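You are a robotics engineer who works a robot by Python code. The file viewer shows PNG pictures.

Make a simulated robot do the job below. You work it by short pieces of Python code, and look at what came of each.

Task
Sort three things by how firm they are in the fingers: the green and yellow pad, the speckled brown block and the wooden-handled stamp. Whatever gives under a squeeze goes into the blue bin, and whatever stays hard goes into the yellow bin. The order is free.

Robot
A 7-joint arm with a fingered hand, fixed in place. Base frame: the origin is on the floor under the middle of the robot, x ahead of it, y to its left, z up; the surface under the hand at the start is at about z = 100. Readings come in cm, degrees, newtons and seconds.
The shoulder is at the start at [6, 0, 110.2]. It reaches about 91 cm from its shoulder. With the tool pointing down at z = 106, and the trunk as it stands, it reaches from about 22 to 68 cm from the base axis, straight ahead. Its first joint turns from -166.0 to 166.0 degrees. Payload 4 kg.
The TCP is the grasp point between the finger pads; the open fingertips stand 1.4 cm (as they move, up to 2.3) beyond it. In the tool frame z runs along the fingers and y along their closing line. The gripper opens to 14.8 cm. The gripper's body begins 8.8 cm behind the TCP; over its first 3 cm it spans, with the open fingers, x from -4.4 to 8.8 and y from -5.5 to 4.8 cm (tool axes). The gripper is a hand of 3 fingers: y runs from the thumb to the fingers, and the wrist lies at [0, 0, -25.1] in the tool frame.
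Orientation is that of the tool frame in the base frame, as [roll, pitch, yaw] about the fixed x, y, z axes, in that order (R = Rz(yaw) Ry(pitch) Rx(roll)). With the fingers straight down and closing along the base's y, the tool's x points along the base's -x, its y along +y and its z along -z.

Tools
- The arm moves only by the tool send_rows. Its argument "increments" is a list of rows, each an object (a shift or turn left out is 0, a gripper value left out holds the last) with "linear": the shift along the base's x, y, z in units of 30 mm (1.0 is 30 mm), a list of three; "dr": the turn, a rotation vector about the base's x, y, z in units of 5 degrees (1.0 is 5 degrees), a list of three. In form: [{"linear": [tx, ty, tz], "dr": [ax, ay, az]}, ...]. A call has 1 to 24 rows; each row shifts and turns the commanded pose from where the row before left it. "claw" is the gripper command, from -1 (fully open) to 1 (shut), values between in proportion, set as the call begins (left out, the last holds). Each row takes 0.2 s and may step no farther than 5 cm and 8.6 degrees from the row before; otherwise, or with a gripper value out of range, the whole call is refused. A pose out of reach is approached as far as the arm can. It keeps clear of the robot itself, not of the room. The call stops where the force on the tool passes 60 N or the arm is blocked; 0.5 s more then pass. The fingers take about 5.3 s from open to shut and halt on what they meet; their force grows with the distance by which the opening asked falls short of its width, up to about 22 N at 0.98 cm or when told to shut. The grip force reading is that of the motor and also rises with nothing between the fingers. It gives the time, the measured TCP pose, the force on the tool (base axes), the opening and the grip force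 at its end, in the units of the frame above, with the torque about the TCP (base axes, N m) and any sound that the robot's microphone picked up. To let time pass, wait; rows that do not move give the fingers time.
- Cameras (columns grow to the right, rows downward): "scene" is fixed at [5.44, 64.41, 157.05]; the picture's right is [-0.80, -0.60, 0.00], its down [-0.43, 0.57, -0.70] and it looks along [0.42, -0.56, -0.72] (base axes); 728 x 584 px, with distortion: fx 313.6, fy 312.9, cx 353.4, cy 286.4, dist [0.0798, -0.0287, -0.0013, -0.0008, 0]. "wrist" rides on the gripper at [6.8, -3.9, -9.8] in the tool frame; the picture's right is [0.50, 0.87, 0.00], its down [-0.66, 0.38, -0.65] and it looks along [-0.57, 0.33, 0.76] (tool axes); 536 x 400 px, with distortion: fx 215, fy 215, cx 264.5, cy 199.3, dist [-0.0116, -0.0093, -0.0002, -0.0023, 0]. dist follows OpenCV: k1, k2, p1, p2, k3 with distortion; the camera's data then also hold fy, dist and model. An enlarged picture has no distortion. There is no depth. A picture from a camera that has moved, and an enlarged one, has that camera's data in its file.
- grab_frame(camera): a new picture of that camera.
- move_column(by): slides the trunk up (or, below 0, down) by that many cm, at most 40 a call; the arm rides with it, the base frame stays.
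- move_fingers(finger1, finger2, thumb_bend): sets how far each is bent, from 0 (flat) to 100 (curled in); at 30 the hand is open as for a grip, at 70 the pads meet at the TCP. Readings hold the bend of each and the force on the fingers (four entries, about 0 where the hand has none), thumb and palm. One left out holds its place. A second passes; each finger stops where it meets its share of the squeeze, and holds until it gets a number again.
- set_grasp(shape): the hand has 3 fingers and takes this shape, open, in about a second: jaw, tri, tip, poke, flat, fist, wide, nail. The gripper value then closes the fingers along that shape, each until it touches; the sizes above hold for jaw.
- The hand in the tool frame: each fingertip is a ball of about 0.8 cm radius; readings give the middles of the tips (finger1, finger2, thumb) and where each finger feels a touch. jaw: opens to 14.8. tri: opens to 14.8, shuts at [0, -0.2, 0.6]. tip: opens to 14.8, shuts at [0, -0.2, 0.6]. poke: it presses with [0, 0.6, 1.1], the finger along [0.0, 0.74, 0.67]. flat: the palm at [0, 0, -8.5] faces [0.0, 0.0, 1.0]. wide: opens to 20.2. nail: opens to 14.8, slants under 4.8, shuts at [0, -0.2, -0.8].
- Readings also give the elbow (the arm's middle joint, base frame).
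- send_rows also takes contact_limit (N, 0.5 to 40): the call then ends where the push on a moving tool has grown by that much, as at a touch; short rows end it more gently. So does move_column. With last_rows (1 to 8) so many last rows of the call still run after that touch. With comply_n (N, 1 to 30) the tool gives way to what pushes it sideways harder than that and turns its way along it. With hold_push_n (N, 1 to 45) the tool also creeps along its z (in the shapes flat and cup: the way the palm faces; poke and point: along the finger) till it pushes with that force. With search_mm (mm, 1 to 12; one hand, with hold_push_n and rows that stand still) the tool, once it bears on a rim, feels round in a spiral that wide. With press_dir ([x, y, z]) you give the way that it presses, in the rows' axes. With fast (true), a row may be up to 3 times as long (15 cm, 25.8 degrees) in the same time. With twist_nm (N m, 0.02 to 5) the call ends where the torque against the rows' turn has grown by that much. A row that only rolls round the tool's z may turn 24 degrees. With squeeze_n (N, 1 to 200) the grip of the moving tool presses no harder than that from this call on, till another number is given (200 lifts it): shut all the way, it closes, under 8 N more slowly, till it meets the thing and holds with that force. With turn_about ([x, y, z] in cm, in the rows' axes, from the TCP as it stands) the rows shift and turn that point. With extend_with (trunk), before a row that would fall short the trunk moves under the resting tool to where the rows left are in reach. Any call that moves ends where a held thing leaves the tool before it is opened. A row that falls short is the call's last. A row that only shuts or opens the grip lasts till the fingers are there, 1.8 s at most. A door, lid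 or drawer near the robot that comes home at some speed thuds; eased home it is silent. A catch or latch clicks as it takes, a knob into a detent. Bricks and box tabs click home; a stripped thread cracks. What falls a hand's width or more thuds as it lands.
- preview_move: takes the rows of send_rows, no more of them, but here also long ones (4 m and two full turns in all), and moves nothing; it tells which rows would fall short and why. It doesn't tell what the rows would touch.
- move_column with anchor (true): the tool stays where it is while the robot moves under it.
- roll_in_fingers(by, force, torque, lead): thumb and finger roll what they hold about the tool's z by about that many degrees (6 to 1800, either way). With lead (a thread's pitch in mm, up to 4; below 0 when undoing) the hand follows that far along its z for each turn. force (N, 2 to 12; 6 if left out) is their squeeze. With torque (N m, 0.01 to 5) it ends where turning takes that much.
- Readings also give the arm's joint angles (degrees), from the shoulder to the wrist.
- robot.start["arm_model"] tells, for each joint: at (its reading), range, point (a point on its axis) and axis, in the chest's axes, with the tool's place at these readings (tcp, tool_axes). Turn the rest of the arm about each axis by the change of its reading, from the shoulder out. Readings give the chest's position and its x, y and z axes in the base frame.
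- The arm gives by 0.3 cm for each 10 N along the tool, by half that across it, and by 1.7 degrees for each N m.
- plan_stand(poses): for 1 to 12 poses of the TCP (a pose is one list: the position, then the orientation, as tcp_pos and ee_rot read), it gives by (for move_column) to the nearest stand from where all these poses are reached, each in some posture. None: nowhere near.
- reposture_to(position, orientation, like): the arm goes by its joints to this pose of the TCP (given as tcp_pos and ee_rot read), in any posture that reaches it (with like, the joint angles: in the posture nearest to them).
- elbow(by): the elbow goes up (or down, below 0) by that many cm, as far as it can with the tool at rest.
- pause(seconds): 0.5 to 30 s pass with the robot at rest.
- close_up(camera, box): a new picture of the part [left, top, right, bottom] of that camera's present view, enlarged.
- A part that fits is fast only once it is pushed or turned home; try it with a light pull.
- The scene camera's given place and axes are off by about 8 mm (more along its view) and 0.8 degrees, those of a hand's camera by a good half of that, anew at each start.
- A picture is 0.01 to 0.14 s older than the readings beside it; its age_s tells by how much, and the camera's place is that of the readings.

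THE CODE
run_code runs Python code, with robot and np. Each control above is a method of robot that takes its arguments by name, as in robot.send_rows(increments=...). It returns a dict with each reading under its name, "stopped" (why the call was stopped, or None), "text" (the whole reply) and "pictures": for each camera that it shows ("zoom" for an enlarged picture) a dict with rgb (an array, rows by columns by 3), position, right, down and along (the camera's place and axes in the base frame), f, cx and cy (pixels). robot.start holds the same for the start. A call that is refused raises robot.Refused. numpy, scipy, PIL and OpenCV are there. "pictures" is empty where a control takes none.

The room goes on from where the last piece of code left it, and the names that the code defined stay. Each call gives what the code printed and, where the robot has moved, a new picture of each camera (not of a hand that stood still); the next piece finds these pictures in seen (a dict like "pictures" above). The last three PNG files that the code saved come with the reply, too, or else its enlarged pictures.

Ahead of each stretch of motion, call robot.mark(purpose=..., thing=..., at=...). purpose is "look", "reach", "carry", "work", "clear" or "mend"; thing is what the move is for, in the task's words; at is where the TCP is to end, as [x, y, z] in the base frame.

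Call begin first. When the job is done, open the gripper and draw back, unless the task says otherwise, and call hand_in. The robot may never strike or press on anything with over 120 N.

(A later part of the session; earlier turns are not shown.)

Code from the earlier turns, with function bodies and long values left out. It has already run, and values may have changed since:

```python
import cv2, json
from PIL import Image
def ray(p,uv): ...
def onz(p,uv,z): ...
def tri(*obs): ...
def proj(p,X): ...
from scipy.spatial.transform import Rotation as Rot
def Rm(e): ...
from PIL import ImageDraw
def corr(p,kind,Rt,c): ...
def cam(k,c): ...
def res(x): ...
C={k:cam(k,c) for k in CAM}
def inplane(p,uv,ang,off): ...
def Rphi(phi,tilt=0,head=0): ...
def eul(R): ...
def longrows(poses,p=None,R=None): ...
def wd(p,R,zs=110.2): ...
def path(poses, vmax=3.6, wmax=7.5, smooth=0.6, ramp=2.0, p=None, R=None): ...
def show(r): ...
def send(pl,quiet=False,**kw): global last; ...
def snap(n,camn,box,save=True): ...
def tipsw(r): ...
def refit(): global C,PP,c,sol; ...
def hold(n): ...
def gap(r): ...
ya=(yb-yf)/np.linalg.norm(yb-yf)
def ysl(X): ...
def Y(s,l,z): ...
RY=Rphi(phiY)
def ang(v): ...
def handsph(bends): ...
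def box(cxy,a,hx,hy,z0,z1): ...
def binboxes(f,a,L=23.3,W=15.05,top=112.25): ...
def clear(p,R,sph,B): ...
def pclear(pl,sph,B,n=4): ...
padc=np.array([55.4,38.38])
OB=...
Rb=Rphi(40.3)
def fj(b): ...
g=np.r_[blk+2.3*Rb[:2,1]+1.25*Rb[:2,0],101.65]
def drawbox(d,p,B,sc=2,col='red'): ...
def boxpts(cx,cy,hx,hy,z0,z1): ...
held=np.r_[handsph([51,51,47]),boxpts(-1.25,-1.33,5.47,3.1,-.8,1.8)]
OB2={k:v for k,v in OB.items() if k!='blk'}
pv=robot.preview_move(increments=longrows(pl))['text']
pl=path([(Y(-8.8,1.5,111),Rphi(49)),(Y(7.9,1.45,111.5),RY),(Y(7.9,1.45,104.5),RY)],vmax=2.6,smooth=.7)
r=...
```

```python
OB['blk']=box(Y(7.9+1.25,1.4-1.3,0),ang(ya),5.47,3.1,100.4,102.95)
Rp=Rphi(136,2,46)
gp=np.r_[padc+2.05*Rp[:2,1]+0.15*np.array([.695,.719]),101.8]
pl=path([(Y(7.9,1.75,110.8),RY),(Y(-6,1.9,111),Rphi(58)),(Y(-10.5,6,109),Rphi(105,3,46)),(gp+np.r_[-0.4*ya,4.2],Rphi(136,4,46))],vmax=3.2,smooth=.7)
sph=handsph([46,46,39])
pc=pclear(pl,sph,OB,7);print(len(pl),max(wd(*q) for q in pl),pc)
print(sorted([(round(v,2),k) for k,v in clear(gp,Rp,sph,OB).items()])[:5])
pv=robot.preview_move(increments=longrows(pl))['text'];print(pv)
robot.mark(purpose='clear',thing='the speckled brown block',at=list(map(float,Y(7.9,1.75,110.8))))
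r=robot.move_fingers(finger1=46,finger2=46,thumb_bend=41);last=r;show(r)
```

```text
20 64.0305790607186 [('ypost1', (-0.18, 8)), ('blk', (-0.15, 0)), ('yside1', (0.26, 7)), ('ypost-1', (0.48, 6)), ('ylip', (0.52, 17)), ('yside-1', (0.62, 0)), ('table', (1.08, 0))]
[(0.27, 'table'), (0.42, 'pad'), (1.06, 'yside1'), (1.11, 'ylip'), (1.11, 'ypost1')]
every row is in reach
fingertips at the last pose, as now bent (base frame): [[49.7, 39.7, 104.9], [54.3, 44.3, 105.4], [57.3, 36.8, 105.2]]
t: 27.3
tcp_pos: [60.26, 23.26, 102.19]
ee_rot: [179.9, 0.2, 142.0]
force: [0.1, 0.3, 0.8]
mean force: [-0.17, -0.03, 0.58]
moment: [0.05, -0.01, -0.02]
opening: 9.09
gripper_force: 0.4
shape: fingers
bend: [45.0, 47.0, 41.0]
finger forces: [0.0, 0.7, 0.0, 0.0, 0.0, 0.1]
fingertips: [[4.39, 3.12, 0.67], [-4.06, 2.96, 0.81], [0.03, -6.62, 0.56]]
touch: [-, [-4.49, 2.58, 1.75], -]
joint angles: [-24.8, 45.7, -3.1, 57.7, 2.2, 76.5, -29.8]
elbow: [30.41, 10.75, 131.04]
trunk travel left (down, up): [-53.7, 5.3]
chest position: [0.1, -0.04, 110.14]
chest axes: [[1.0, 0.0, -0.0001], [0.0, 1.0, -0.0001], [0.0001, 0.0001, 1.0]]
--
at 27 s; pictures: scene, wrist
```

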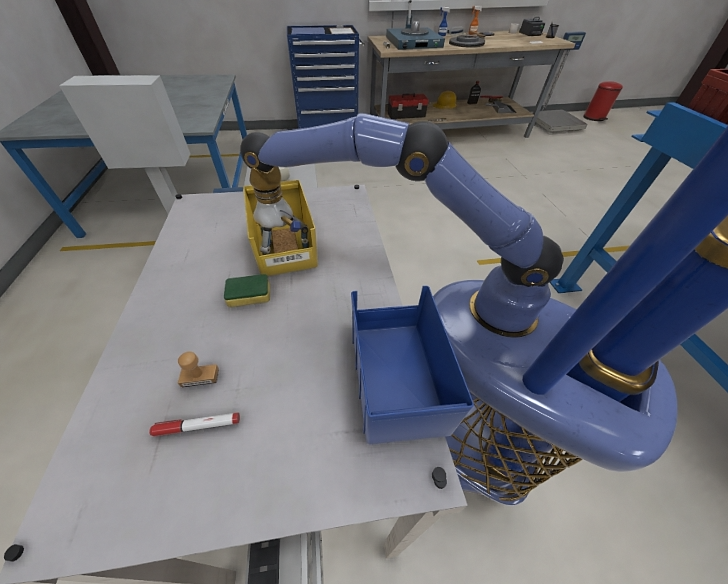

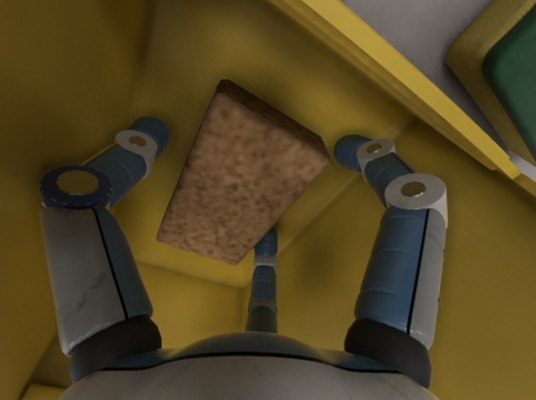

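```python
def handsph(bends,angs=(30,150,-90)):
    out=[]
    for b,a in zip(bends,angs):
        e=np.array([np.cos(np.radians(a)),np.sin(np.radians(a)),0]);n=np.array([-e[1],e[0],0]);J=[j[0]*e+[0,0,j[1]] for j in fj(b)]
        for i in range(3):
            for t in np.linspace(0,1,6): out.append(np.r_[J[i]*(1-t)+J[i+1]*t,0.92])
        for j,rad,hw in((J[1],.87,1.1),(J[2],.75,.95)):
            for th in np.linspace(0,2*np.pi,12,endpoint=False):
                for s_ in(-1,1): out.append(np.r_[j+rad*(np.cos(th)*e+np.sin(th)*np.array([0,0,1]))+s_*hw*n,0])
        out.append(np.r_[3.3*e+[0,0,-10.3],1.7])
    out.append([0,0,-13,4.7]);out.append([0,0,-19,4]);out.append([0,0,-25,5])
    e=np.array([.866,-.5,0])
    for r_,z_,rad in((8.0,-10.4,1.1),(8.9,-11.5,1.9),(6,-11.5,1)): out.append(np.r_[r_*e+[0,0,z_],rad])
    return np.array(out)
def nowsph(r):
    t=np.array(r['fingertips']);return handsph([30+(8.2-np.hypot(*q[:2]))/.185 for q in t],[ang(q) for q in t])
sph=nowsph(last)
gp=np.r_[padc+1.95*Rp[:2,1]+0.1*np.array([.695,.719]),101.9]
pl=path([(Y(7.9,1.35,111.5),RY),(Y(0,1.2,114.3),Rphi(58)),(Y(-9.5,4.5,112),Rphi(95,3,46)),(gp+np.r_[-0.9*ya,5.5],Rphi(133,5,46)),(gp+np.r_[-0.1*ya,3.6],Rphi(136,3,46))],vmax=3.2,smooth=.6)
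pc=pclear(pl,sph,OB,8);print(len(pl),max(wd(*q) for q in pl),pc)
print(sorted([(round(v,2),k) for k,v in clear(gp,Rp,sph,OB).items()])[:5])
pv=robot.preview_move(increments=longrows(pl))['text'];print(pv)
ok=all(v[0]>0.7 or v[1]<=3 for k,v in pc) and pv.startswith('every')
if ok:
    robot.mark(purpose='reach',thing='the green and yellow pad',at=list(map(float,gp)))
    r=send(pl,squeeze_n=3)
    p=snap('u','wrist',[100,30,400,270],save=False)
    im=Image.fromarray(p['rgb']).resize((1072,792),Image.LANCZOS);d=ImageDraw.Draw(im);drawbox(d,p,OB['pad'])
    for t in tipsw(last):
        for z,col in((t[2],'white'),(102.9,'cyan')):
            u,v=2*proj(p,[t[0],t[1],z]);d.ellipse([u-4,v-4,u+4,v+4],fill=col)
    im.save('u.png');snap('v','scene',[195,170,345,320])
```

```text
19 64.31484958728247 [('ypost1', (-0.09, 8)), ('yside1', (0.08, 8)), ('blk', (0.18, 0)), ('ylip', (0.5, 16)), ('yside-1', (0.55, 3)), ('ypost-1', (0.73, 6)), ('table', (1.08, 0)), ('pad', (1.53, 18))]
[(0.38, 'table'), (0.6, 'pad'), (0.97, 'yside1'), (1.02, 'ylip'), (1.02, 'ypost1')]
every row is in reach
fingertips at the last pose, as now bent (base frame): [[48.7, 38.9, 104.5], [54.7, 44.9, 104.8], [58.7, 35.4, 104.8]]
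at 27 s; pictures: scene, wrist
```

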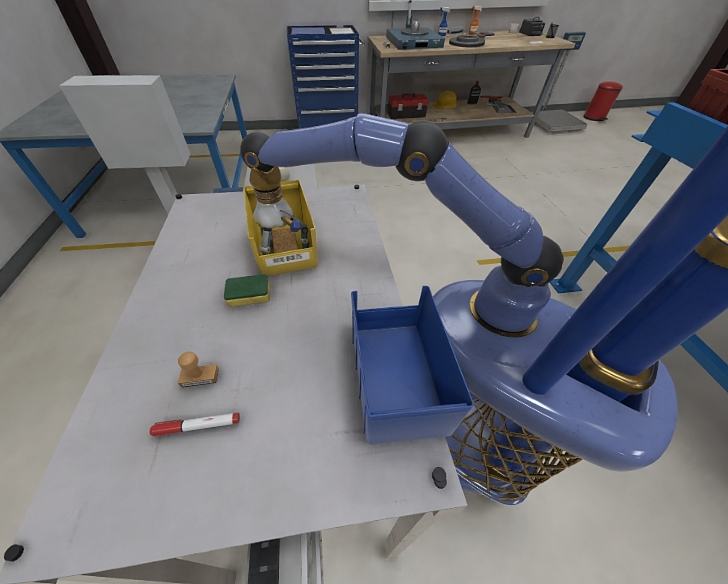

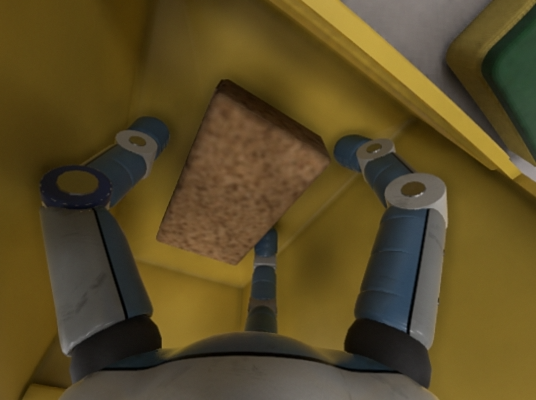

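```python
pl=path([(Y(7.9,1.45,111.5),RY),(Y(3.5,1.3,115.2),Rphi(55)),(Y(-6.5,5,115),Rphi(88,4,46)),(gp+np.r_[-1.3*ya,8],Rphi(130,5,46)),(gp+np.r_[-0.1*ya,3.6],Rphi(136,3,46))],vmax=3.2,smooth=.6)
pc=pclear(pl,sph,OB,8);print(len(pl),max(wd(*q) for q in pl),pc)
pv=robot.preview_move(increments=longrows(pl))['text'];print(pv)
ok=all(v[0]>0.7 or v[1]<=3 for k,v in pc) and pv.startswith('every')
if ok:
    robot.mark(purpose='reach',thing='the green and yellow pad',at=list(map(float,gp)))
    r=send(pl,squeeze_n=3)
    p=snap('u','wrist',[100,30,400,270],save=False)
    im=Image.fromarray(p['rgb']).resize((1072,792),Image.LANCZOS);d=ImageDraw.Draw(im);drawbox(d,p,OB['pad'])
    for t in tipsw(last):
        for z,col in((t[2],'white'),(102.9,'cyan')):
            u,v=2*proj(p,[t[0],t[1],z]);d.ellipse([u-4,v-4,u+4,v+4],fill=col)
    im.save('u.png');snap('v','scene',[195,170,345,320])
```

```text
19 64.52996032704179 [('blk', (0.18, 0)), ('yside1', (0.43, 2)), ('ypost1', (0.45, 15)), ('yside-1', (0.57, 0)), ('ylip', (0.82, 0)), ('table', (1.08, 0)), ('pad', (1.53, 18)), ('ypost-1', (1.75, 0))]
every row is in reach
fingertips at the last pose, as now bent (base frame): [[48.7, 38.9, 104.5], [54.8, 44.9, 104.8], [58.8, 35.4, 104.8]]
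at 27 s; pictures: scene, wrist
```

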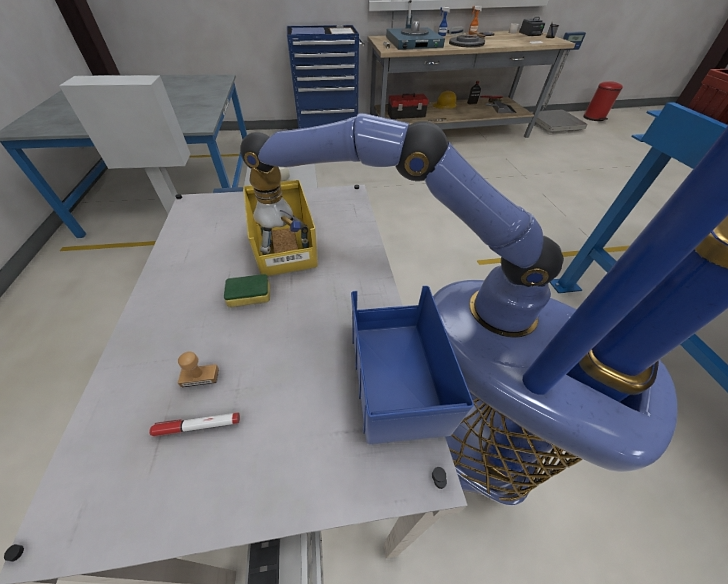

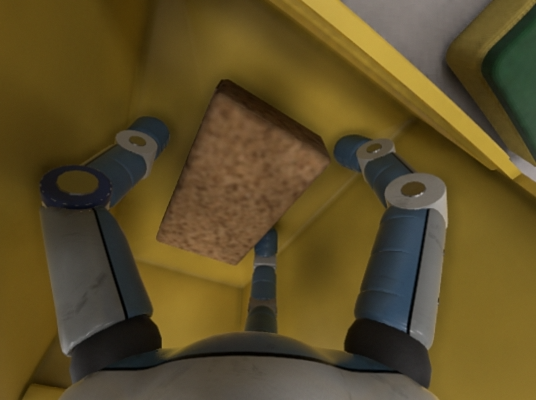

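```python
pl=path([(Y(7.9,1.38,111.5),RY),(Y(3.5,1.3,115.2),Rphi(55)),(Y(-6.8,5,115),Rphi(90,4,46)),(gp+np.r_[-2.4*ya,8.3],Rphi(134,5,46)),(gp+np.r_[-0.1*ya,3.6],Rphi(136,3,46))],vmax=3.2,smooth=.6)
pc=pclear(pl,sph,OB,8);print(len(pl),max(wd(*q) for q in pl),pc)
pv=robot.preview_move(increments=longrows(pl))['text'];print(pv)
ok=all(v[0]>0.7 or v[1]<=3 for k,v in pc) and pv.startswith('every')
if ok:
    robot.mark(purpose='reach',thing='the green and yellow pad',at=list(map(float,gp)))
    r=send(pl,squeeze_n=3)
    p=snap('u','wrist',[100,30,400,270],save=False)
    im=Image.fromarray(p['rgb']).resize((1072,792),Image.LANCZOS);d=ImageDraw.Draw(im);drawbox(d,p,OB['pad'])
    for t in tipsw(last):
        for z,col in((t[2],'white'),(102.9,'cyan')):
            u,v=2*proj(p,[t[0],t[1],z]);d.ellipse([u-4,v-4,u+4,v+4],fill=col)
    im.save('u.png');snap('v','scene',[195,170,345,320])
```

```text
19 64.47294362237179 [('blk', (0.18, 0)), ('yside1', (0.47, 2)), ('yside-1', (0.56, 0)), ('ylip', (0.82, 0)), ('ypost1', (0.86, 17)), ('table', (1.09, 0)), ('pad', (1.53, 18)), ('ypost-1', (1.76, 0))]
every row is in reach
fingertips at the last pose, as now bent (base frame): [[48.7, 38.9, 104.5], [54.8, 44.9, 104.8], [58.8, 35.3, 104.8]]
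t: 31.6
tcp_pos: [54.04, 39.9, 105.35]
ee_rot: [-179.8, 2.8, -134.0]
force: [-0.4, 1.0, -1.1]
moment: [-0.03, -0.01, 0.01]
opening: 8.59
gripper_force: 0.0
shape: fingers
bend: [46.0, 46.0, 42.0]
finger forces: [0.1, 0.1, 0.0, 0.0, 0.0, 0.0]
fingertips: [[4.62, 2.72, 0.66], [-4.49, 2.67, 0.59], [0.04, -6.28, 0.58]]
joint angles: [-35.0, 52.1, 13.0, 41.0, -10.3, 84.9, -92.5]
elbow: [29.07, 17.28, 127.9]
joints allow a turn about the tool's z of: [280.0, -80.0]
trunk travel left (down, up): [-53.7, 5.3]
chest position: [0.1, -0.03, 110.14]
chest axes: [[1.0, 0.0, -0.0001], [0.0, 1.0, -0.0002], [0.0001, 0.0002, 1.0]]
--
at 32 s; pictures: scene, wrist, u.png, z_v.png
```

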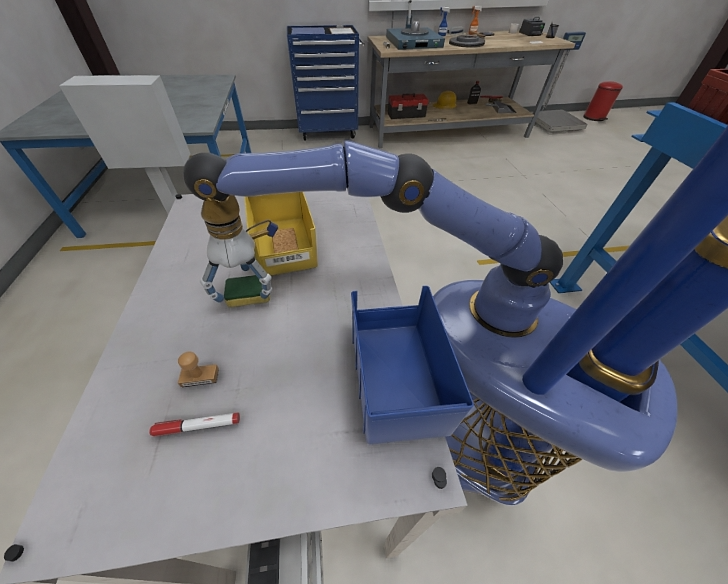

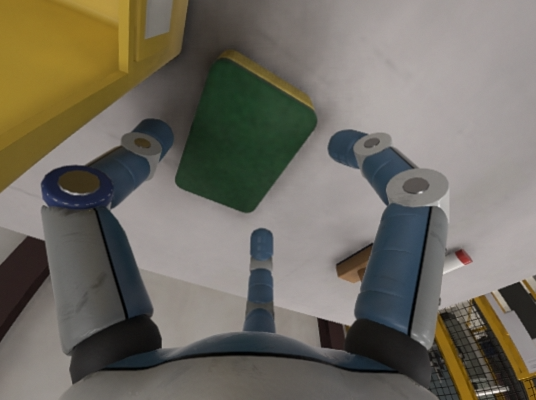

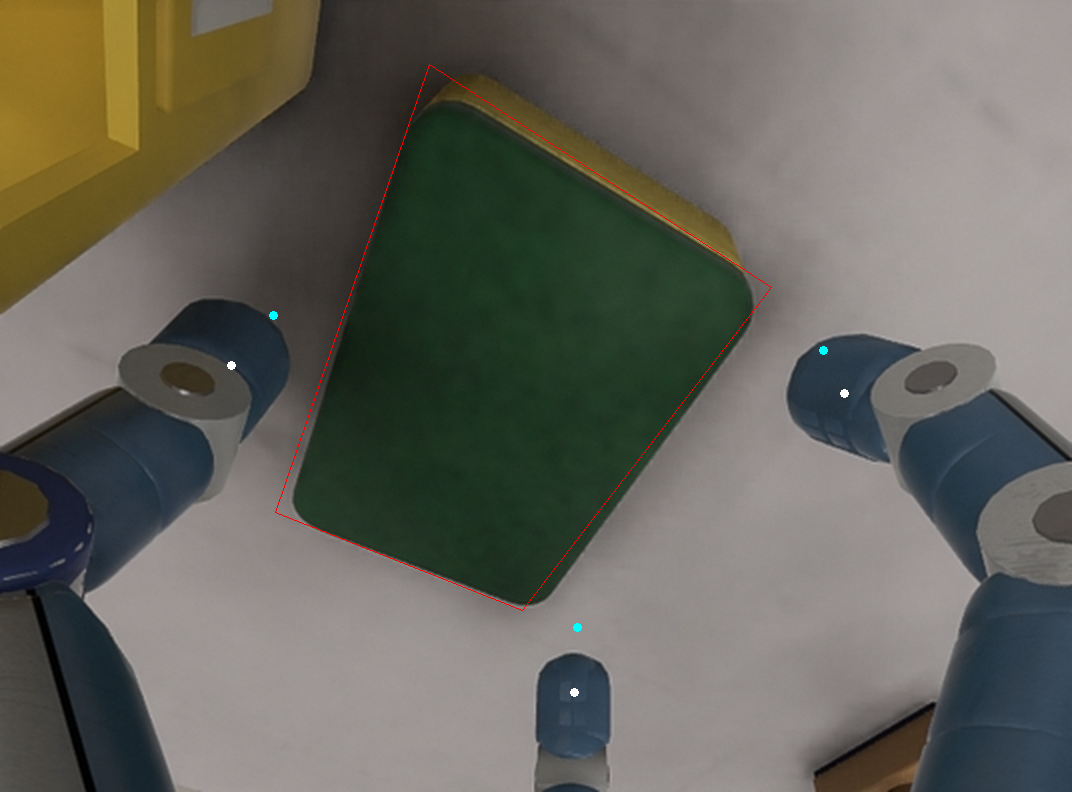

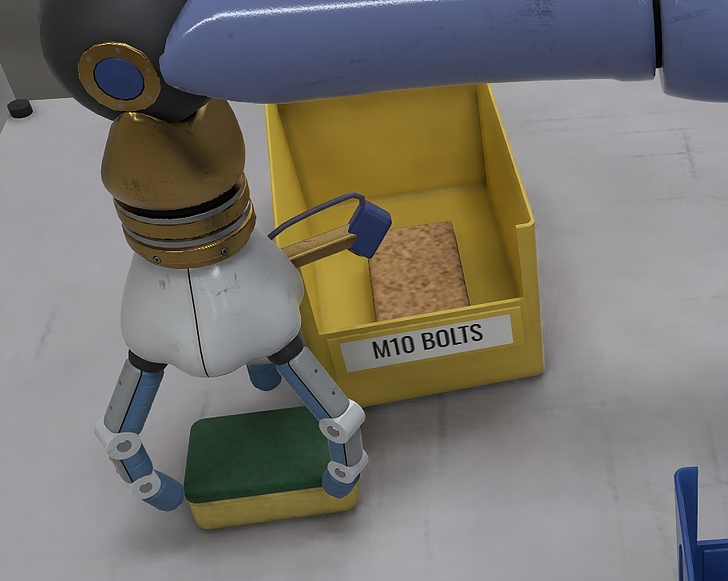

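```python
padc=padc+0.18*Rp[:2,1];Rp=Rphi(137,2,46);OB['pad']=box(padc,47,4.85,3.15,99.85,102.9)
gp=np.r_[padc+1.85*Rp[:2,1],101.95]
robot.mark(purpose='reach',thing='the green and yellow pad',at=list(map(float,gp)))
r=send(path([(gp,Rp)],vmax=2.0),contact_limit=5,quiet=True);print(r['stopped'],r['tcp_pos'],r['bend'],r['fingertips'],r['finger forces'])
snap('p0','wrist',[130,40,390,270])
if not r['stopped']:
    robot.mark(purpose='work',thing='the green and yellow pad',at=list(map(float,gp)))
    r=robot.move_fingers(finger1=60,finger2=60,thumb_bend=47);last=r;show(r);print(gap(r))
    snap('p3','wrist',[130,40,390,270])
```

```text
None [54.01, 39.84, 101.84] [46.0, 46.0, 42.0] [[4.62, 2.72, 0.66], [-4.49, 2.67, 0.59], [0.04, -6.28, 0.58]] [0.0, 0.0, 0.0, 0.0, 0.0, 0.0]
t: 34.7
tcp_pos: [53.99, 39.85, 101.84]
ee_rot: [-179.8, 1.8, -133.1]
force: [-0.2, -0.1, -0.2]
mean force: [0.09, -0.28, -0.08]
moment: [-0.01, 0.0, 0.0]
opening: 7.1
gripper_force: 0.1
shape: fingers
bend: [49.0, 48.0, 46.0]
finger forces: [0.0, 0.0, 0.0, 0.0, 0.0, 0.1]
fingertips: [[4.02, 2.28, 0.6], [-4.26, 2.38, 0.6], [0.05, -5.31, 0.61]]
joint angles: [-34.6, 53.4, 13.1, 44.7, -10.6, 81.0, -93.1]
elbow: [29.4, 17.05, 127.35]
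trunk travel left (down, up): [-53.7, 5.3]
chest position: [0.1, -0.03, 110.14]
chest axes: [[1.0, 0.0, -0.0001], [0.0, 1.0, -0.0002], [0.0001, 0.0002, 1.0]]
--
6.04
at 35 s; pictures: scene, wrist, z_p0.png, z_p3.png
```

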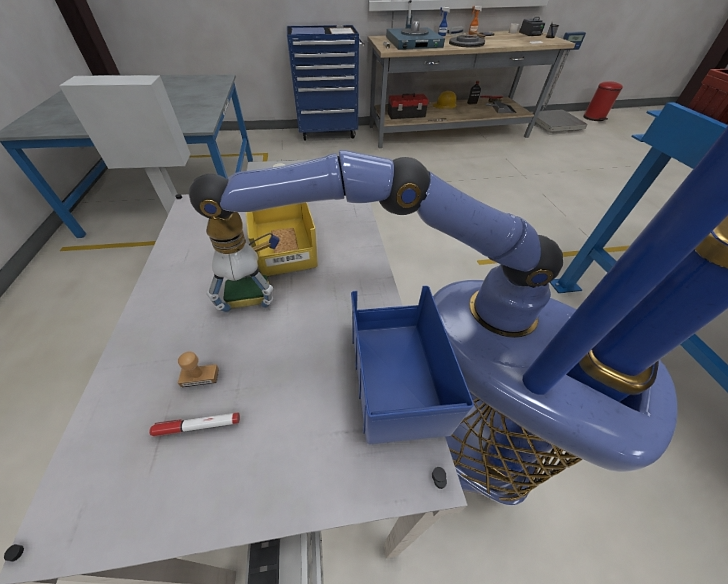

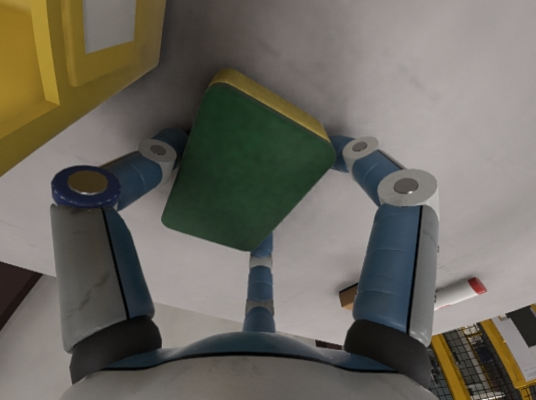

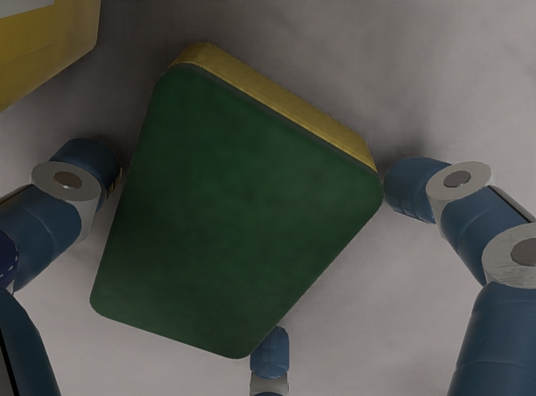

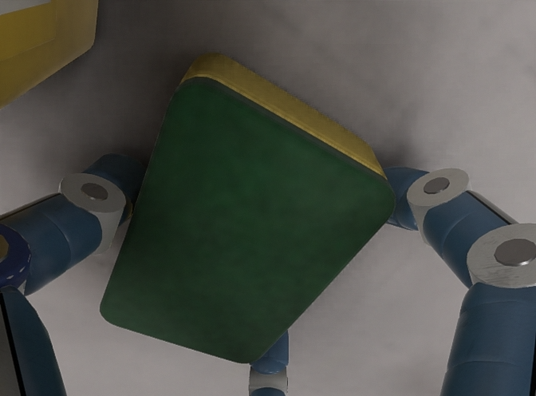

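```python
r=robot.pause(seconds=0.6);last=r;show(r);print(gap(r))
snap('p3','wrist',[130,40,390,270]);
```

```text
t: 35.3
tcp_pos: [53.99, 39.85, 101.84]
ee_rot: [-179.8, 1.8, -133.1]
force: [-0.1, -0.3, 0.3]
mean force: [0.02, 0.04, 0.17]
moment: [0.0, 0.02, 0.0]
opening: 6.85
gripper_force: 0.1
shape: fingers
bend: [50.0, 48.0, 46.0]
finger forces: [0.0, 0.0, 0.0, 0.1, 0.0, 0.0]
fingertips: [[3.75, 2.18, 0.73], [-4.07, 2.41, 0.61], [0.05, -5.21, 0.6]]
joint angles: [-34.6, 53.4, 13.1, 44.7, -10.6, 81.0, -93.1]
elbow: [29.4, 17.05, 127.35]
trunk travel left (down, up): [-53.7, 5.3]
chest position: [0.1, -0.03, 110.14]
chest axes: [[1.0, 0.0, -0.0001], [0.0, 1.0, -0.0002], [0.0001, 0.0002, 1.0]]
--
5.9
at 35 s; pictures: scene, wrist, z_p3.png
```

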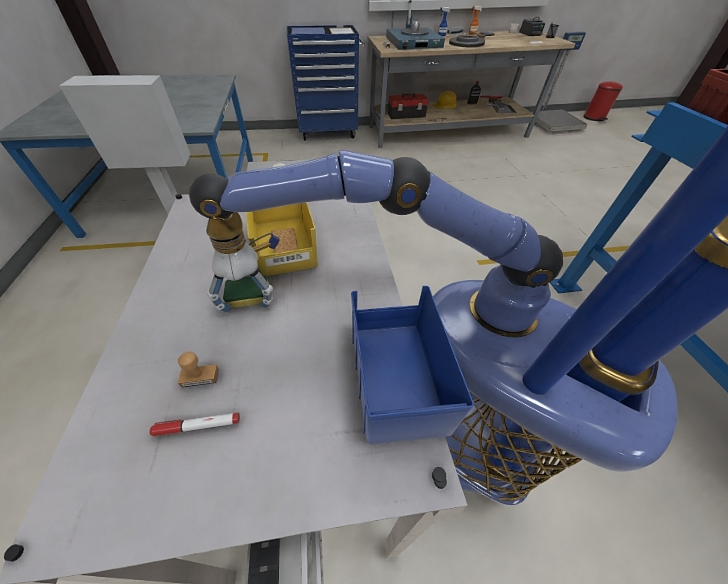

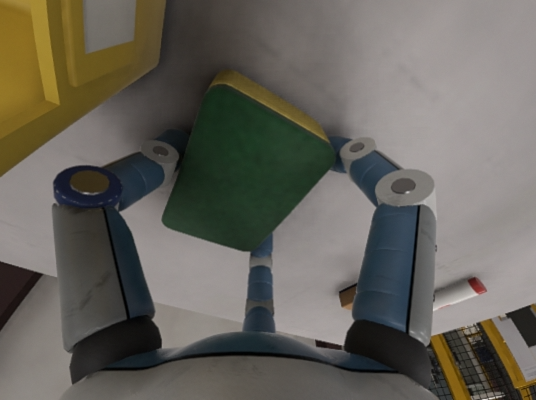

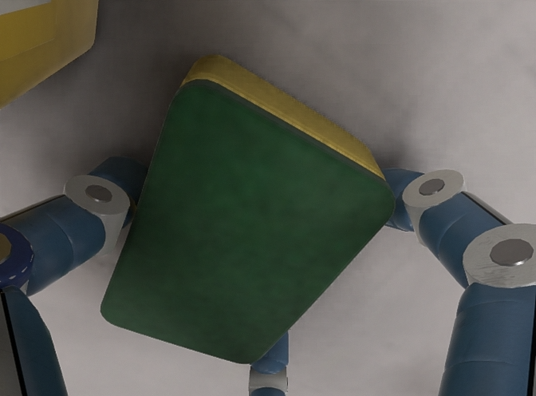

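```python
r=send(hold(1),squeeze_n=12,quiet=True);print(r['t'],gap(r),r['finger forces'],r['fingertips'],r.get('touch'))
r=robot.move_fingers(finger1=63,finger2=63,thumb_bend=58);last=r;show(r);print(gap(r))
snap('p12','wrist',[130,40,390,270]);snap('w','scene',[195,250,295,330]);
```

```text
36.0 5.61 [0.0, 0.0, 0.0, 0.0, 0.0, 0.0] [[3.25, 1.89, 0.75], [-3.53, 2.11, 0.69], [0.05, -5.21, 0.6]] None
t: 37.4
tcp_pos: [53.99, 39.84, 101.85]
ee_rot: [-179.8, 1.8, -133.1]
force: [1.1, 1.1, -0.3]
mean force: [-0.09, 0.05, 0.3]
moment: [-0.01, 0.01, 0.0]
opening: 4.63
gripper_force: 0.2
shape: fingers
bend: [57.0, 56.0, 55.0]
finger forces: [0.2, 0.0, 0.1, 0.1, 0.0, 0.1]
fingertips: [[2.76, 1.56, 0.85], [-2.81, 1.79, 0.76], [0.01, -3.99, 0.77]]
joint angles: [-34.6, 53.4, 13.1, 44.7, -10.6, 81.0, -93.1]
elbow: [29.4, 17.05, 127.35]
trunk travel left (down, up): [-53.7, 5.3]
chest position: [0.1, -0.03, 110.14]
chest axes: [[1.0, 0.0, -0.0001], [0.0, 1.0, -0.0002], [0.0001, 0.0002, 1.0]]
--
4.06
at 37 s; pictures: scene, wrist, z_p12.png, z_w.png
```

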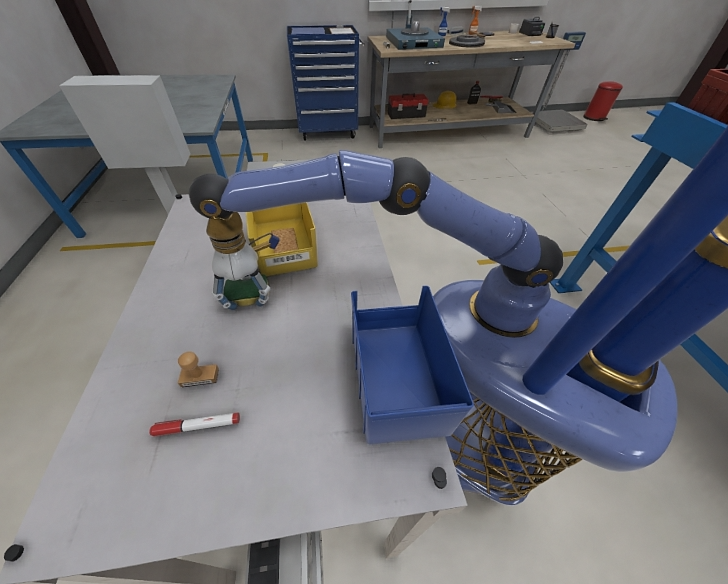

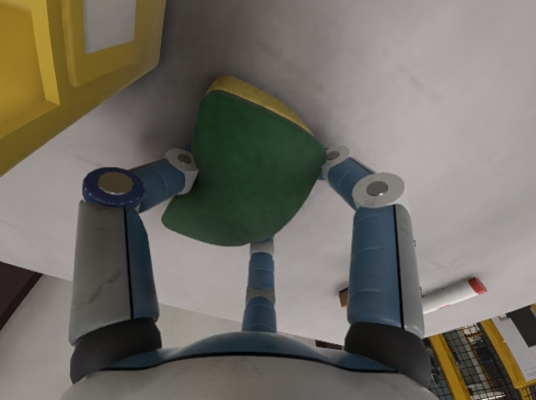

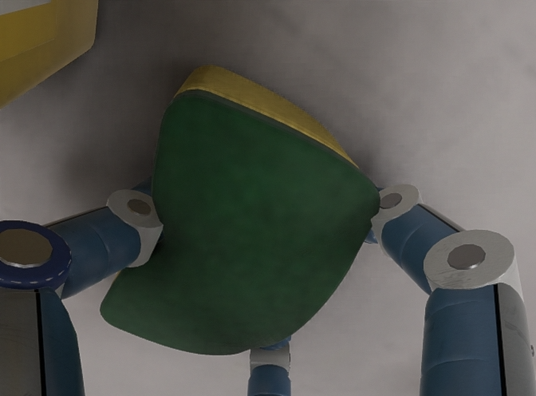

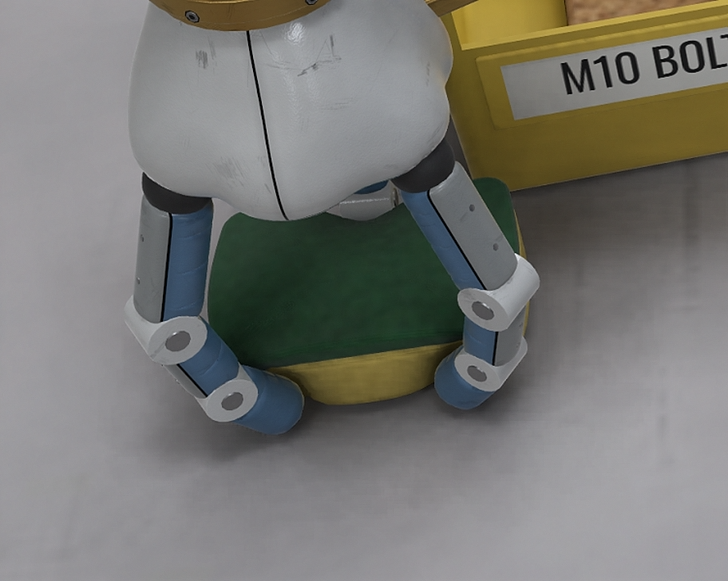

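```python
BT=np.array([onz(C['d'],uv,112.25) for uv in[(174,54),(427,35),(570,424),(229,459)]]);print(BT)
print(tri((C['d'],(178,55)),(C['e'],(323,23))),[onz(C['W'],uv,112.25) for uv in[(233,136),(396,103),(193,14)]])
bf=(BT[0]+BT[1])[:2]/2;bb=(BT[2]+BT[3])[:2]/2;ba=(bb-bf)/np.linalg.norm(bb-bf);bl=np.array([ba[1],-ba[0]])
print(bf,ang(ba),np.linalg.norm(bb-bf),np.linalg.norm(BT[0]-BT[1]),np.linalg.norm(BT[2]-BT[3]))
def Bl(s,l,z): return np.r_[bf+s*ba+l*bl,z]
OB.update({'b'+k:v for k,v in binboxes(bf,ba).items()})
robot.mark(purpose='carry',thing='the green and yellow pad',at=list(map(float,Bl(10,1.2,102.6))))
r=send(path([(gp+np.r_[-1.0*ya,4.0],Rphi(137,3,46))],vmax=2.0));print(gap(r))
snap('p13','wrist',[130,40,390,270]);snap('w','scene',[190,230,300,330]);
```

```text
[[ 29.8   32.08 112.25]
 [ 18.87  22.   112.25]
 [  3.12  39.05 112.25]
 [ 14.02  49.09 112.25]]
(array([ 29.55,  32.12, 112.44]), np.float64(0.07069894243953899)) [array([ 29.83,  31.83, 112.25]), array([ 14.11,  49.19, 112.25]), array([ 19.03,  22.1 , 112.25])]
[24.34 27.04] 132.78538600902684 23.207961991044364 14.871040347858148 14.81706402062885
t: 38.8
tcp_pos: [53.13, 40.37, 105.77]
ee_rot: [-179.7, 2.9, -133.1]
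force: [0.1, 0.1, -0.5]
moment: [0.01, -0.01, 0.01]
opening: 4.62
gripper_force: 0.1
shape: fingers
bend: [57.0, 58.0, 55.0]
finger forces: [0.0, 0.0, 0.1, 0.1, 0.1, 0.1]
fingertips: [[2.76, 1.56, 0.85], [-2.5, 1.63, 0.86], [0.01, -3.99, 0.77]]
joint angles: [-35.7, 51.0, 13.4, 42.1, -10.6, 84.7, -92.3]
elbow: [28.69, 17.4, 128.57]
joints allow a turn about the tool's z of: [280.0, -80.0]
trunk travel left (down, up): [-53.7, 5.3]
chest position: [0.11, -0.02, 110.14]
chest axes: [[1.0, 0.0, -0.0002], [0.0, 1.0, -0.0003], [0.0002, 0.0003, 1.0]]
--
3.98
at 39 s; pictures: scene, wrist, z_p13.png, z_w.png
```

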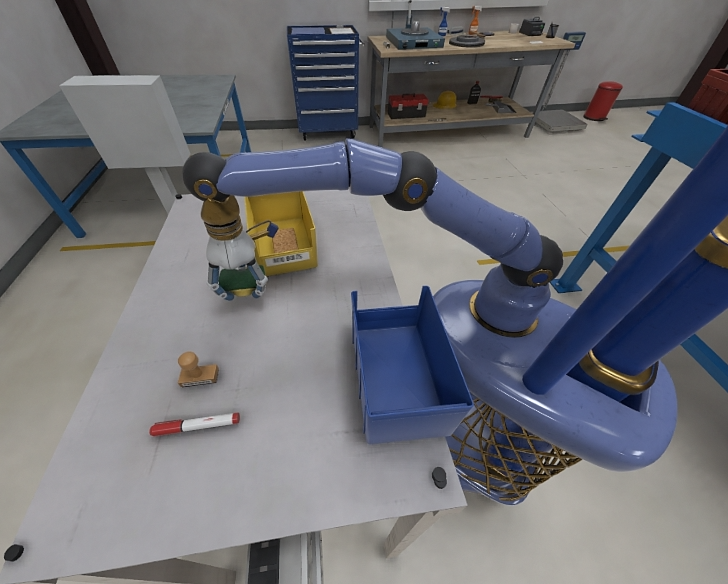

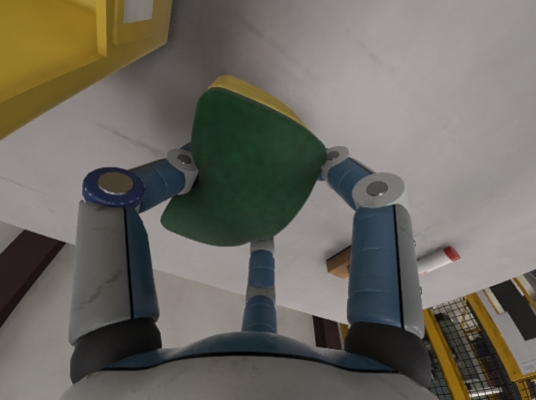

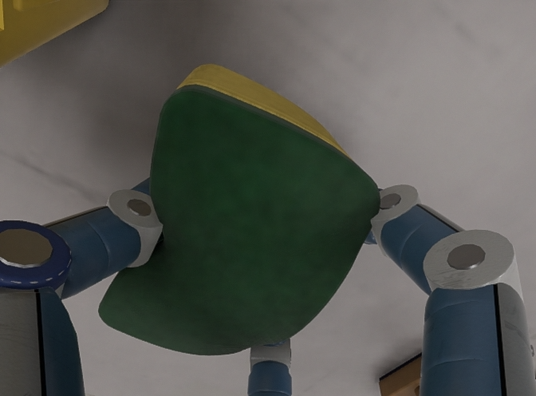

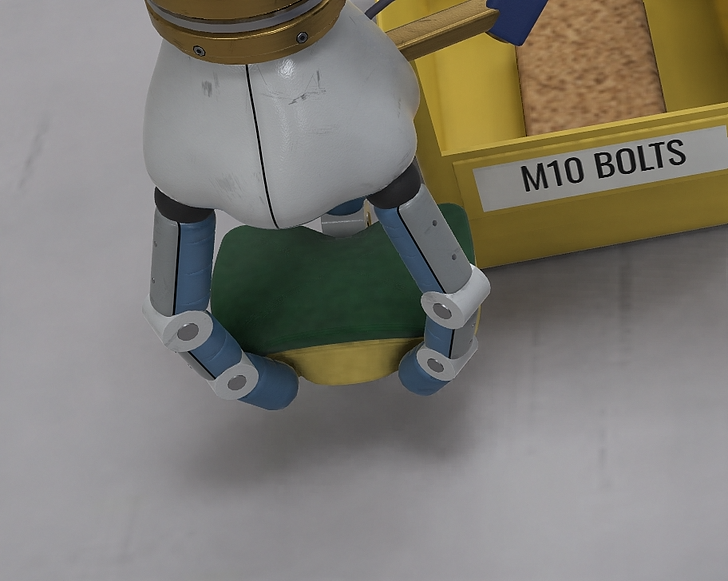

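```python
RB=Rphi(ang(bl))
held=np.r_[nowsph(last),boxpts(-.2,-1.4,5.1,3.6,-1.3,2.2)]
OB2={k:v for k,v in OB.items() if k!='pad'}
pl=path([([45,40,113.5],Rphi(115)),([36,38.5,117],Rphi(90)),(Bl(10,1.2,117.2),RB),(Bl(10,1.2,108),RB)],vmax=2.8,wmax=7,smooth=.8)
pc=pclear(pl+[(Bl(10,1.2,102.55),RB)],held,OB2,6);print(len(pl),max(wd(*q) for q in pl),pc)
print(sorted([(round(v,2),k) for k,v in clear(Bl(10,1.2,102.55),RB,handsph([46,46,42]),OB2).items()])[:5])
pv=robot.preview_move(increments=longrows(pl+[(Bl(10,1.2,102.55),RB)]))['text'];print(pv)
if pv.startswith('every') and all(v[0]>0.7 or k=='table' for k,v in pc):
    r=send(pl);snap('x','scene',[320,230,500,455])
```

```text
20 64.0019409185674 [('table', (0.5, 20)), ('bside1', (1.43, 20)), ('bside-1', (1.49, 20)), ('ypost1', (1.87, 0)), ('yside1', (1.94, 0)), ('bledge', (2.62, 20))]
[(0.62, 'bside1'), (1.18, 'table'), (1.19, 'bside-1'), (2.56, 'blip'), (2.62, 'bledge')]
every row is in reach
fingertips at the last pose, as now bent (base frame): [[17.7, 38.3, 101.7], [21.3, 34.5, 101.6], [15.5, 32.6, 101.8]]
t: 43.3
tcp_pos: [18.43, 35.15, 107.79]
ee_rot: [-179.7, 0.0, 132.7]
force: [0.0, -0.4, 0.8]
moment: [0.0, -0.01, 0.02]
opening: 4.62
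gripper_force: 0.1
shape: fingers
bend: [57.0, 58.0, 55.0]
finger forces: [0.0, 0.1, 0.1, 0.0, 0.1, 0.0]
fingertips: [[2.76, 1.56, 0.85], [-2.37, 1.59, 0.72], [0.01, -3.99, 0.77]]
joint angles: [-59.0, 5.2, 12.0, 110.3, -0.9, 64.9, 28.6]
elbow: [8.62, 6.26, 143.6]
joints allow a turn about the tool's z of: [140.0, -200.0]
trunk travel left (down, up): [-53.7, 5.3]
chest position: [0.09, -0.03, 110.14]
chest axes: [[1.0, 0.0, 0.0], [0.0, 1.0, -0.0001], [0.0, 0.0001, 1.0]]
--
at 43 s; pictures: scene, wrist, z_x.png
```

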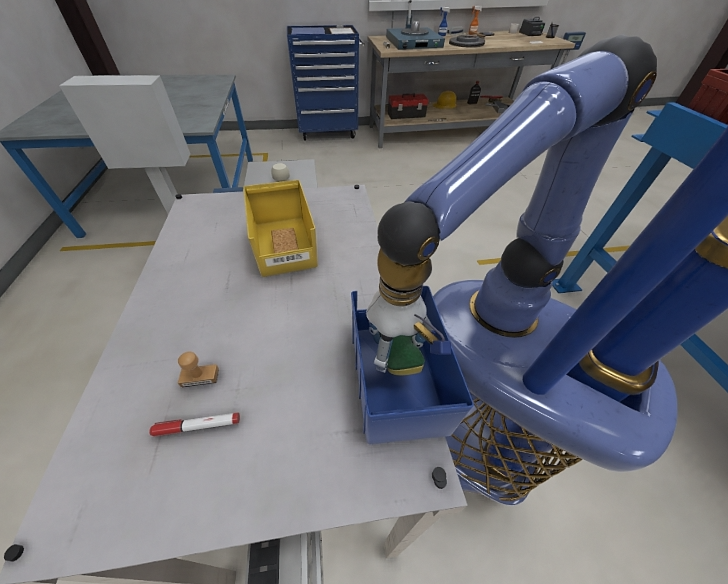

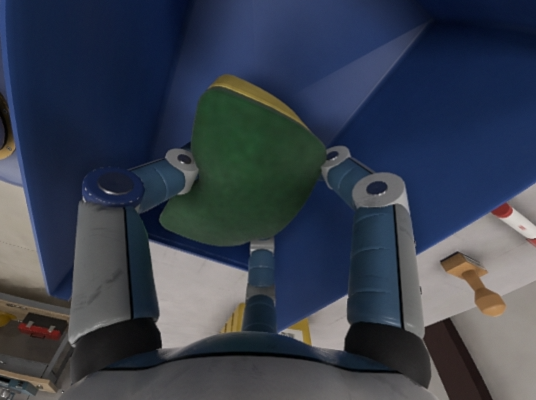

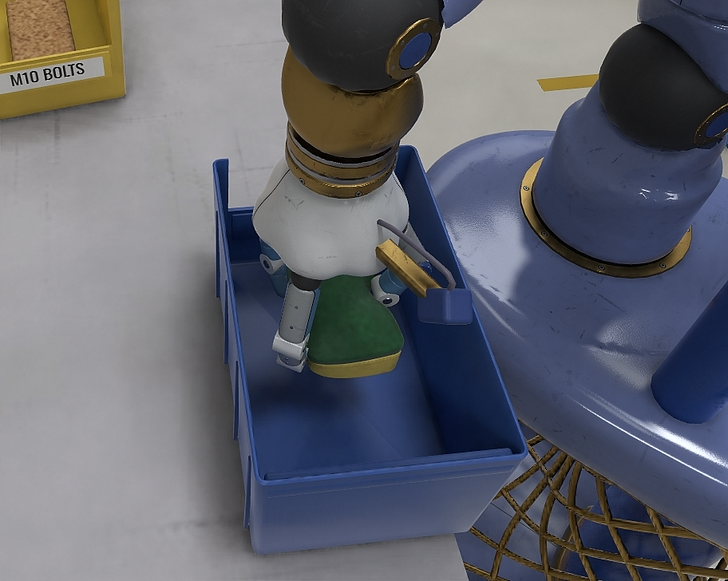

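```python
snap('st','wrist',[430,240,520,325])
r=send([(Bl(10,1.05,z),RB) for z in(106.5,105,103.8,103.1,102.65)],contact_limit=3,quiet=True);print(r['stopped'],r['tcp_pos'],r['force'],r['finger forces'])
if r['tcp_pos'][2]<103.2:
    robot.mark(purpose='clear',thing='the green and yellow pad',at=list(map(float,Bl(10,1.05,117))))
    r=robot.move_fingers(finger1=45,finger2=45,thumb_bend=42);last=r;show(r)
```

```text
None [18.23, 35.11, 102.41] [0.0, -0.1, -0.2] [0.0, 0.1, 0.0, 0.0, 0.0, 0.0]
t: 47.1
tcp_pos: [18.23, 35.13, 102.42]
ee_rot: [-179.7, 0.0, 132.7]
force: [0.0, -1.3, -1.0]
mean force: [0.27, 0.16, -0.06]
moment: [-0.01, 0.01, -0.03]
opening: 8.27
gripper_force: 0.1
shape: fingers
bend: [46.0, 47.0, 43.0]
finger forces: [0.1, 0.1, 0.0, 0.1, 0.1, 0.0]
fingertips: [[4.49, 2.57, 0.5], [-4.27, 2.46, 0.65], [0.03, -5.95, 0.58]]
joint angles: [-59.2, 8.7, 12.5, 116.0, -2.0, 55.7, 29.9]
elbow: [9.79, 7.64, 143.04]
trunk travel left (down, up): [-53.7, 5.3]
chest position: [0.09, -0.03, 110.14]
chest axes: [[1.0, 0.0, 0.0], [0.0, 1.0, -0.0002], [0.0, 0.0002, 1.0]]
--
at 47 s; pictures: scene, wrist, z_st.png
```

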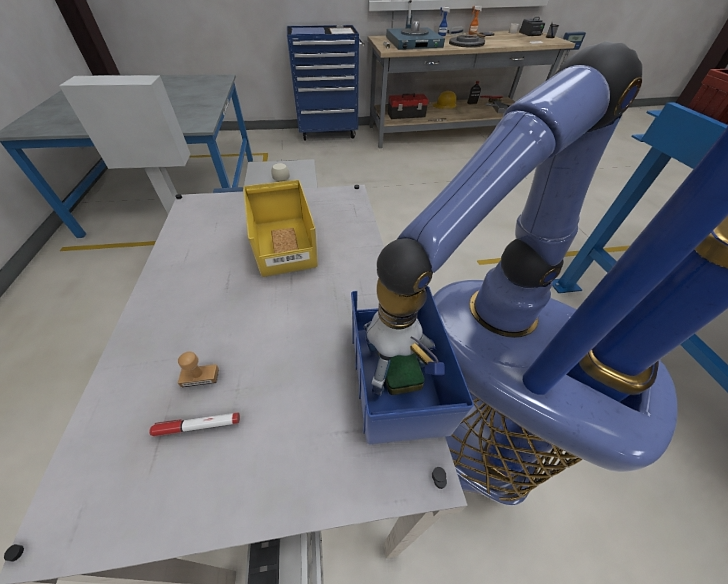

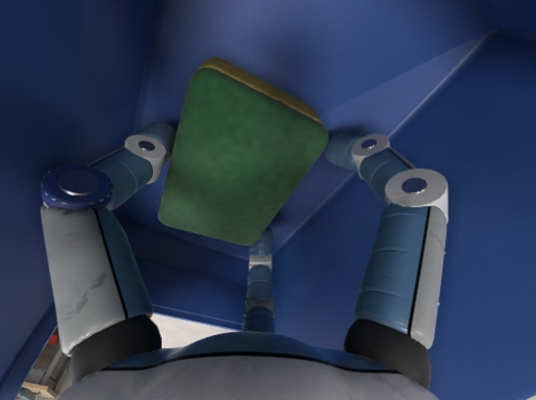

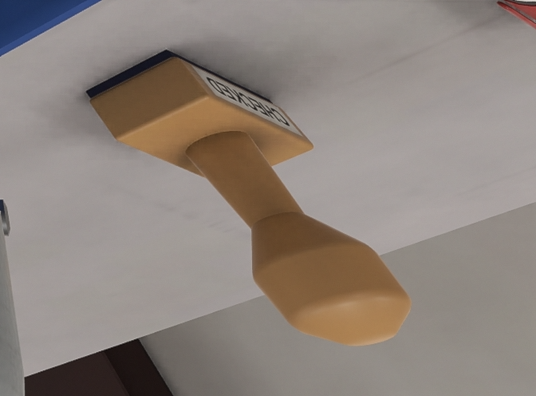

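```python
ST=np.array([onz(C['b'],uv,101.5) for uv in[(442,157),(430,234),(246,253),(264,180)]]);print(ST,ST.mean(0))
ST2=np.array([onz(C['f'],uv,101.5) for uv in[(152,191),(210,180),(225,262),(169,272)]]);print(ST2.mean(0))
print(tri((C['b'],(442,157)),(C['f'],(152,191)),(C['st'],(117,140))),tri((C['b'],(430,234)),(C['f'],(210,180)),(C['st'],(209,95))),tri((C['b'],(246,253)),(C['f'],(225,262)),(C['st'],(314,147))))
stc=(ST.mean(0)+ST2.mean(0))[:2]/2
p=C['st'];v=stc-p['position'][:2];v/=np.linalg.norm(v);h=np.array([v[1],-v[0]]);print(p['position'])
xs=np.arange(-4,4,.0125);zs=np.arange(108.5,99,-.0125)
X,Zz=np.meshgrid(xs,zs);Pw=np.dstack([stc[0]+X*h[0],stc[1]+X*h[1],Zz])-p['position']
U=p['cx']+p['f']*(Pw@p['right'])/(Pw@p['along']);V=p['cy']+p['f']*(Pw@p['down'])/(Pw@p['along'])
im=Image.fromarray(cv2.remap(p['rgb'],U.astype('f4'),V.astype('f4'),cv2.INTER_CUBIC));d=ImageDraw.Draw(im)
for z in range(100,109): d.line([0,(108.5-z)*80,640,(108.5-z)*80],fill='cyan');d.text((2,(108.5-z)*80),str(z),fill='black')
for x in range(-3,4): d.line([(x+4)*80,0,(x+4)*80,760],fill='cyan');d.text(((x+4)*80,2),str(x),fill='black')
im.save('rect.png')
```

```text
[[ 44.95  54.62 101.5 ]
 [ 42.78  56.74 101.5 ]
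 [ 47.28  60.99 101.5 ]
 [ 49.27  59.   101.5 ]] [ 46.07  57.84 101.5 ]
[ 46.04  57.81 101.5 ]
(array([ 44.96,  54.57, 101.49]), np.float64(0.15068353237686236)) (array([ 42.88,  56.68, 101.44]), np.float64(0.13010529855476496)) (array([ 47.31,  60.93, 101.45]), np.float64(0.17304778084384065))
[ 10.87  37.93 117.76]
at 47 s; pictures: rect.png
```

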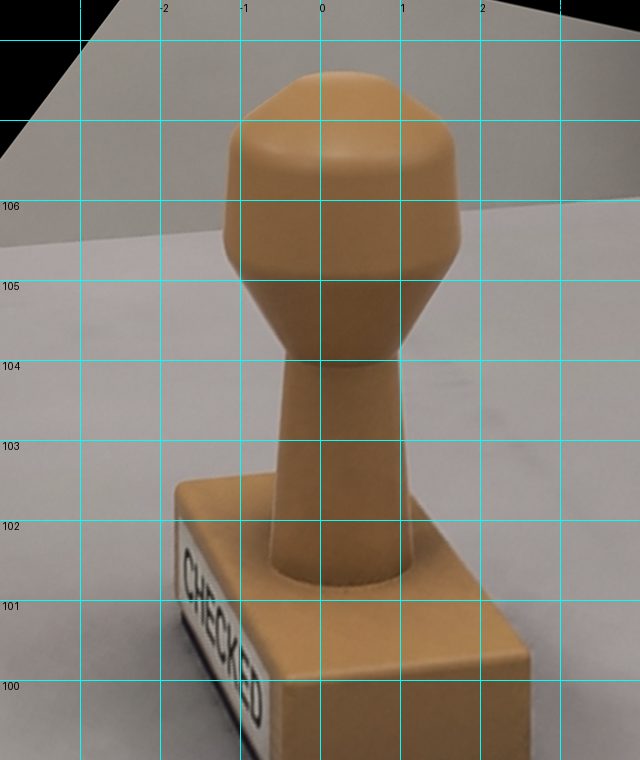

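```python
stc=stc+0.1*h
knob=np.r_[stc,106.15];Rs=Rphi(48,20,49);gs=knob-0.6*Rs[:,2]
OB['pad']=box(Bl(10,-.5,0),ang(ba),4.85,3.15,100.4,103.5);OB['stamp']=box(stc,44.5,1.4,1.4,99.85,107.5)
pl1=path([(Bl(10,1.05,116),RB)],vmax=3.4)
print(pclear(pl1,handsph([45,45,42]),OB,4))
robot.mark(purpose='clear',thing='the green and yellow pad',at=list(map(float,Bl(10,1.05,116))))
r=send(pl1,quiet=True);print(r['stopped'],r['tcp_pos'])
pl=path([(Bl(10,6,118),Rphi(44,3,49)),(gs-10*Rs[:,2]+[-1,-1,0],Rphi(48,18,49)),(gs-4*Rs[:,2],Rs)],vmax=3.6,smooth=.8)
pc=pclear(pl,handsph([45,45,42]),OB,4);print(len(pl),max(wd(*q) for q in pl),wd(gs,Rs),pc)
pv=robot.preview_move(increments=longrows(pl+[(gs,Rs)]))['text'];print(pv)
if not r['stopped'] and pv.startswith('every') and pc[0][1][0]>1:
    robot.mark(purpose='reach',thing='the wooden-handled stamp',at=list(map(float,gs)))
    r=send(pl,claw=0.22,squeeze_n=12)
    p=snap('y','wrist',[170,70,360,260],save=False)
    def drawstamp(p,base,Q,name):
        im=Image.fromarray(p['rgb']).resize((p['rgb'].shape[1]*2,p['rgb'].shape[0]*2),Image.LANCZOS);d=ImageDraw.Draw(im)
        drawbox(d,p,(base+Q@[0,0,.82],Q,np.array([3.1,1.5,.82])))
        for z,rad in((5.6,1.5),(6.95,1.4),(7.65,.5)):
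            d.polygon([tuple(2*proj(p,base+Q@[rad*np.cos(t),rad*np.sin(t),z])+.5) for t in np.linspace(0,6.28,40)],outline='cyan')
        im.save(name)
    Qs=Rot.from_euler('z',44.5,degrees=True).as_matrix()
    drawstamp(p,np.r_[stc,99.85],Qs,'y.png')
```

```text
[('pad', (0.19, 0)), ('bside1', (0.47, 0)), ('bside-1', (1.31, 2)), ('table', (1.56, 0))]
None [18.24, 35.21, 116.08]
13 64.71249420130512 64.71157978140714 [('bside-1', (2.93, 4)), ('bside1', (3.05, 0)), ('stamp', (3.71, 12)), ('bpost-1', (5.24, 1))]
every row is in reach
fingertips at the last pose, as now bent (base frame): [[44.3, 62.7, 107.0], [51.3, 56.5, 106.9], [42.3, 53.6, 104.0]]
t: 51.7
tcp_pos: [45.03, 56.68, 110.27]
ee_rot: [160.2, -0.4, 138.3]
force: [-0.6, 1.2, -1.1]
moment: [-0.01, -0.01, -0.01]
opening: 5.8
gripper_force: 0.0
shape: jaw
bend: [55.0, 54.0, 54.0]
finger forces: [0.0, 0.0, 0.0, 0.1, 0.0, 0.0]
fingertips: [[3.16, 1.92, 0.62], [-3.19, 1.72, 0.62], [0.0, -3.69, 0.58]]
joint angles: [-54.6, 49.9, 4.9, 37.9, -6.7, 72.6, 9.8]
elbow: [22.21, 23.11, 129.24]
joints allow a turn about the tool's z of: [170.0, -190.0]
trunk travel left (down, up): [-53.7, 5.3]
chest position: [0.09, -0.02, 110.14]
chest axes: [[1.0, 0.0, 0.0], [0.0, 1.0, -0.0003], [0.0, 0.0003, 1.0]]
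--
at 52 s; pictures: scene, wrist, y.png
```

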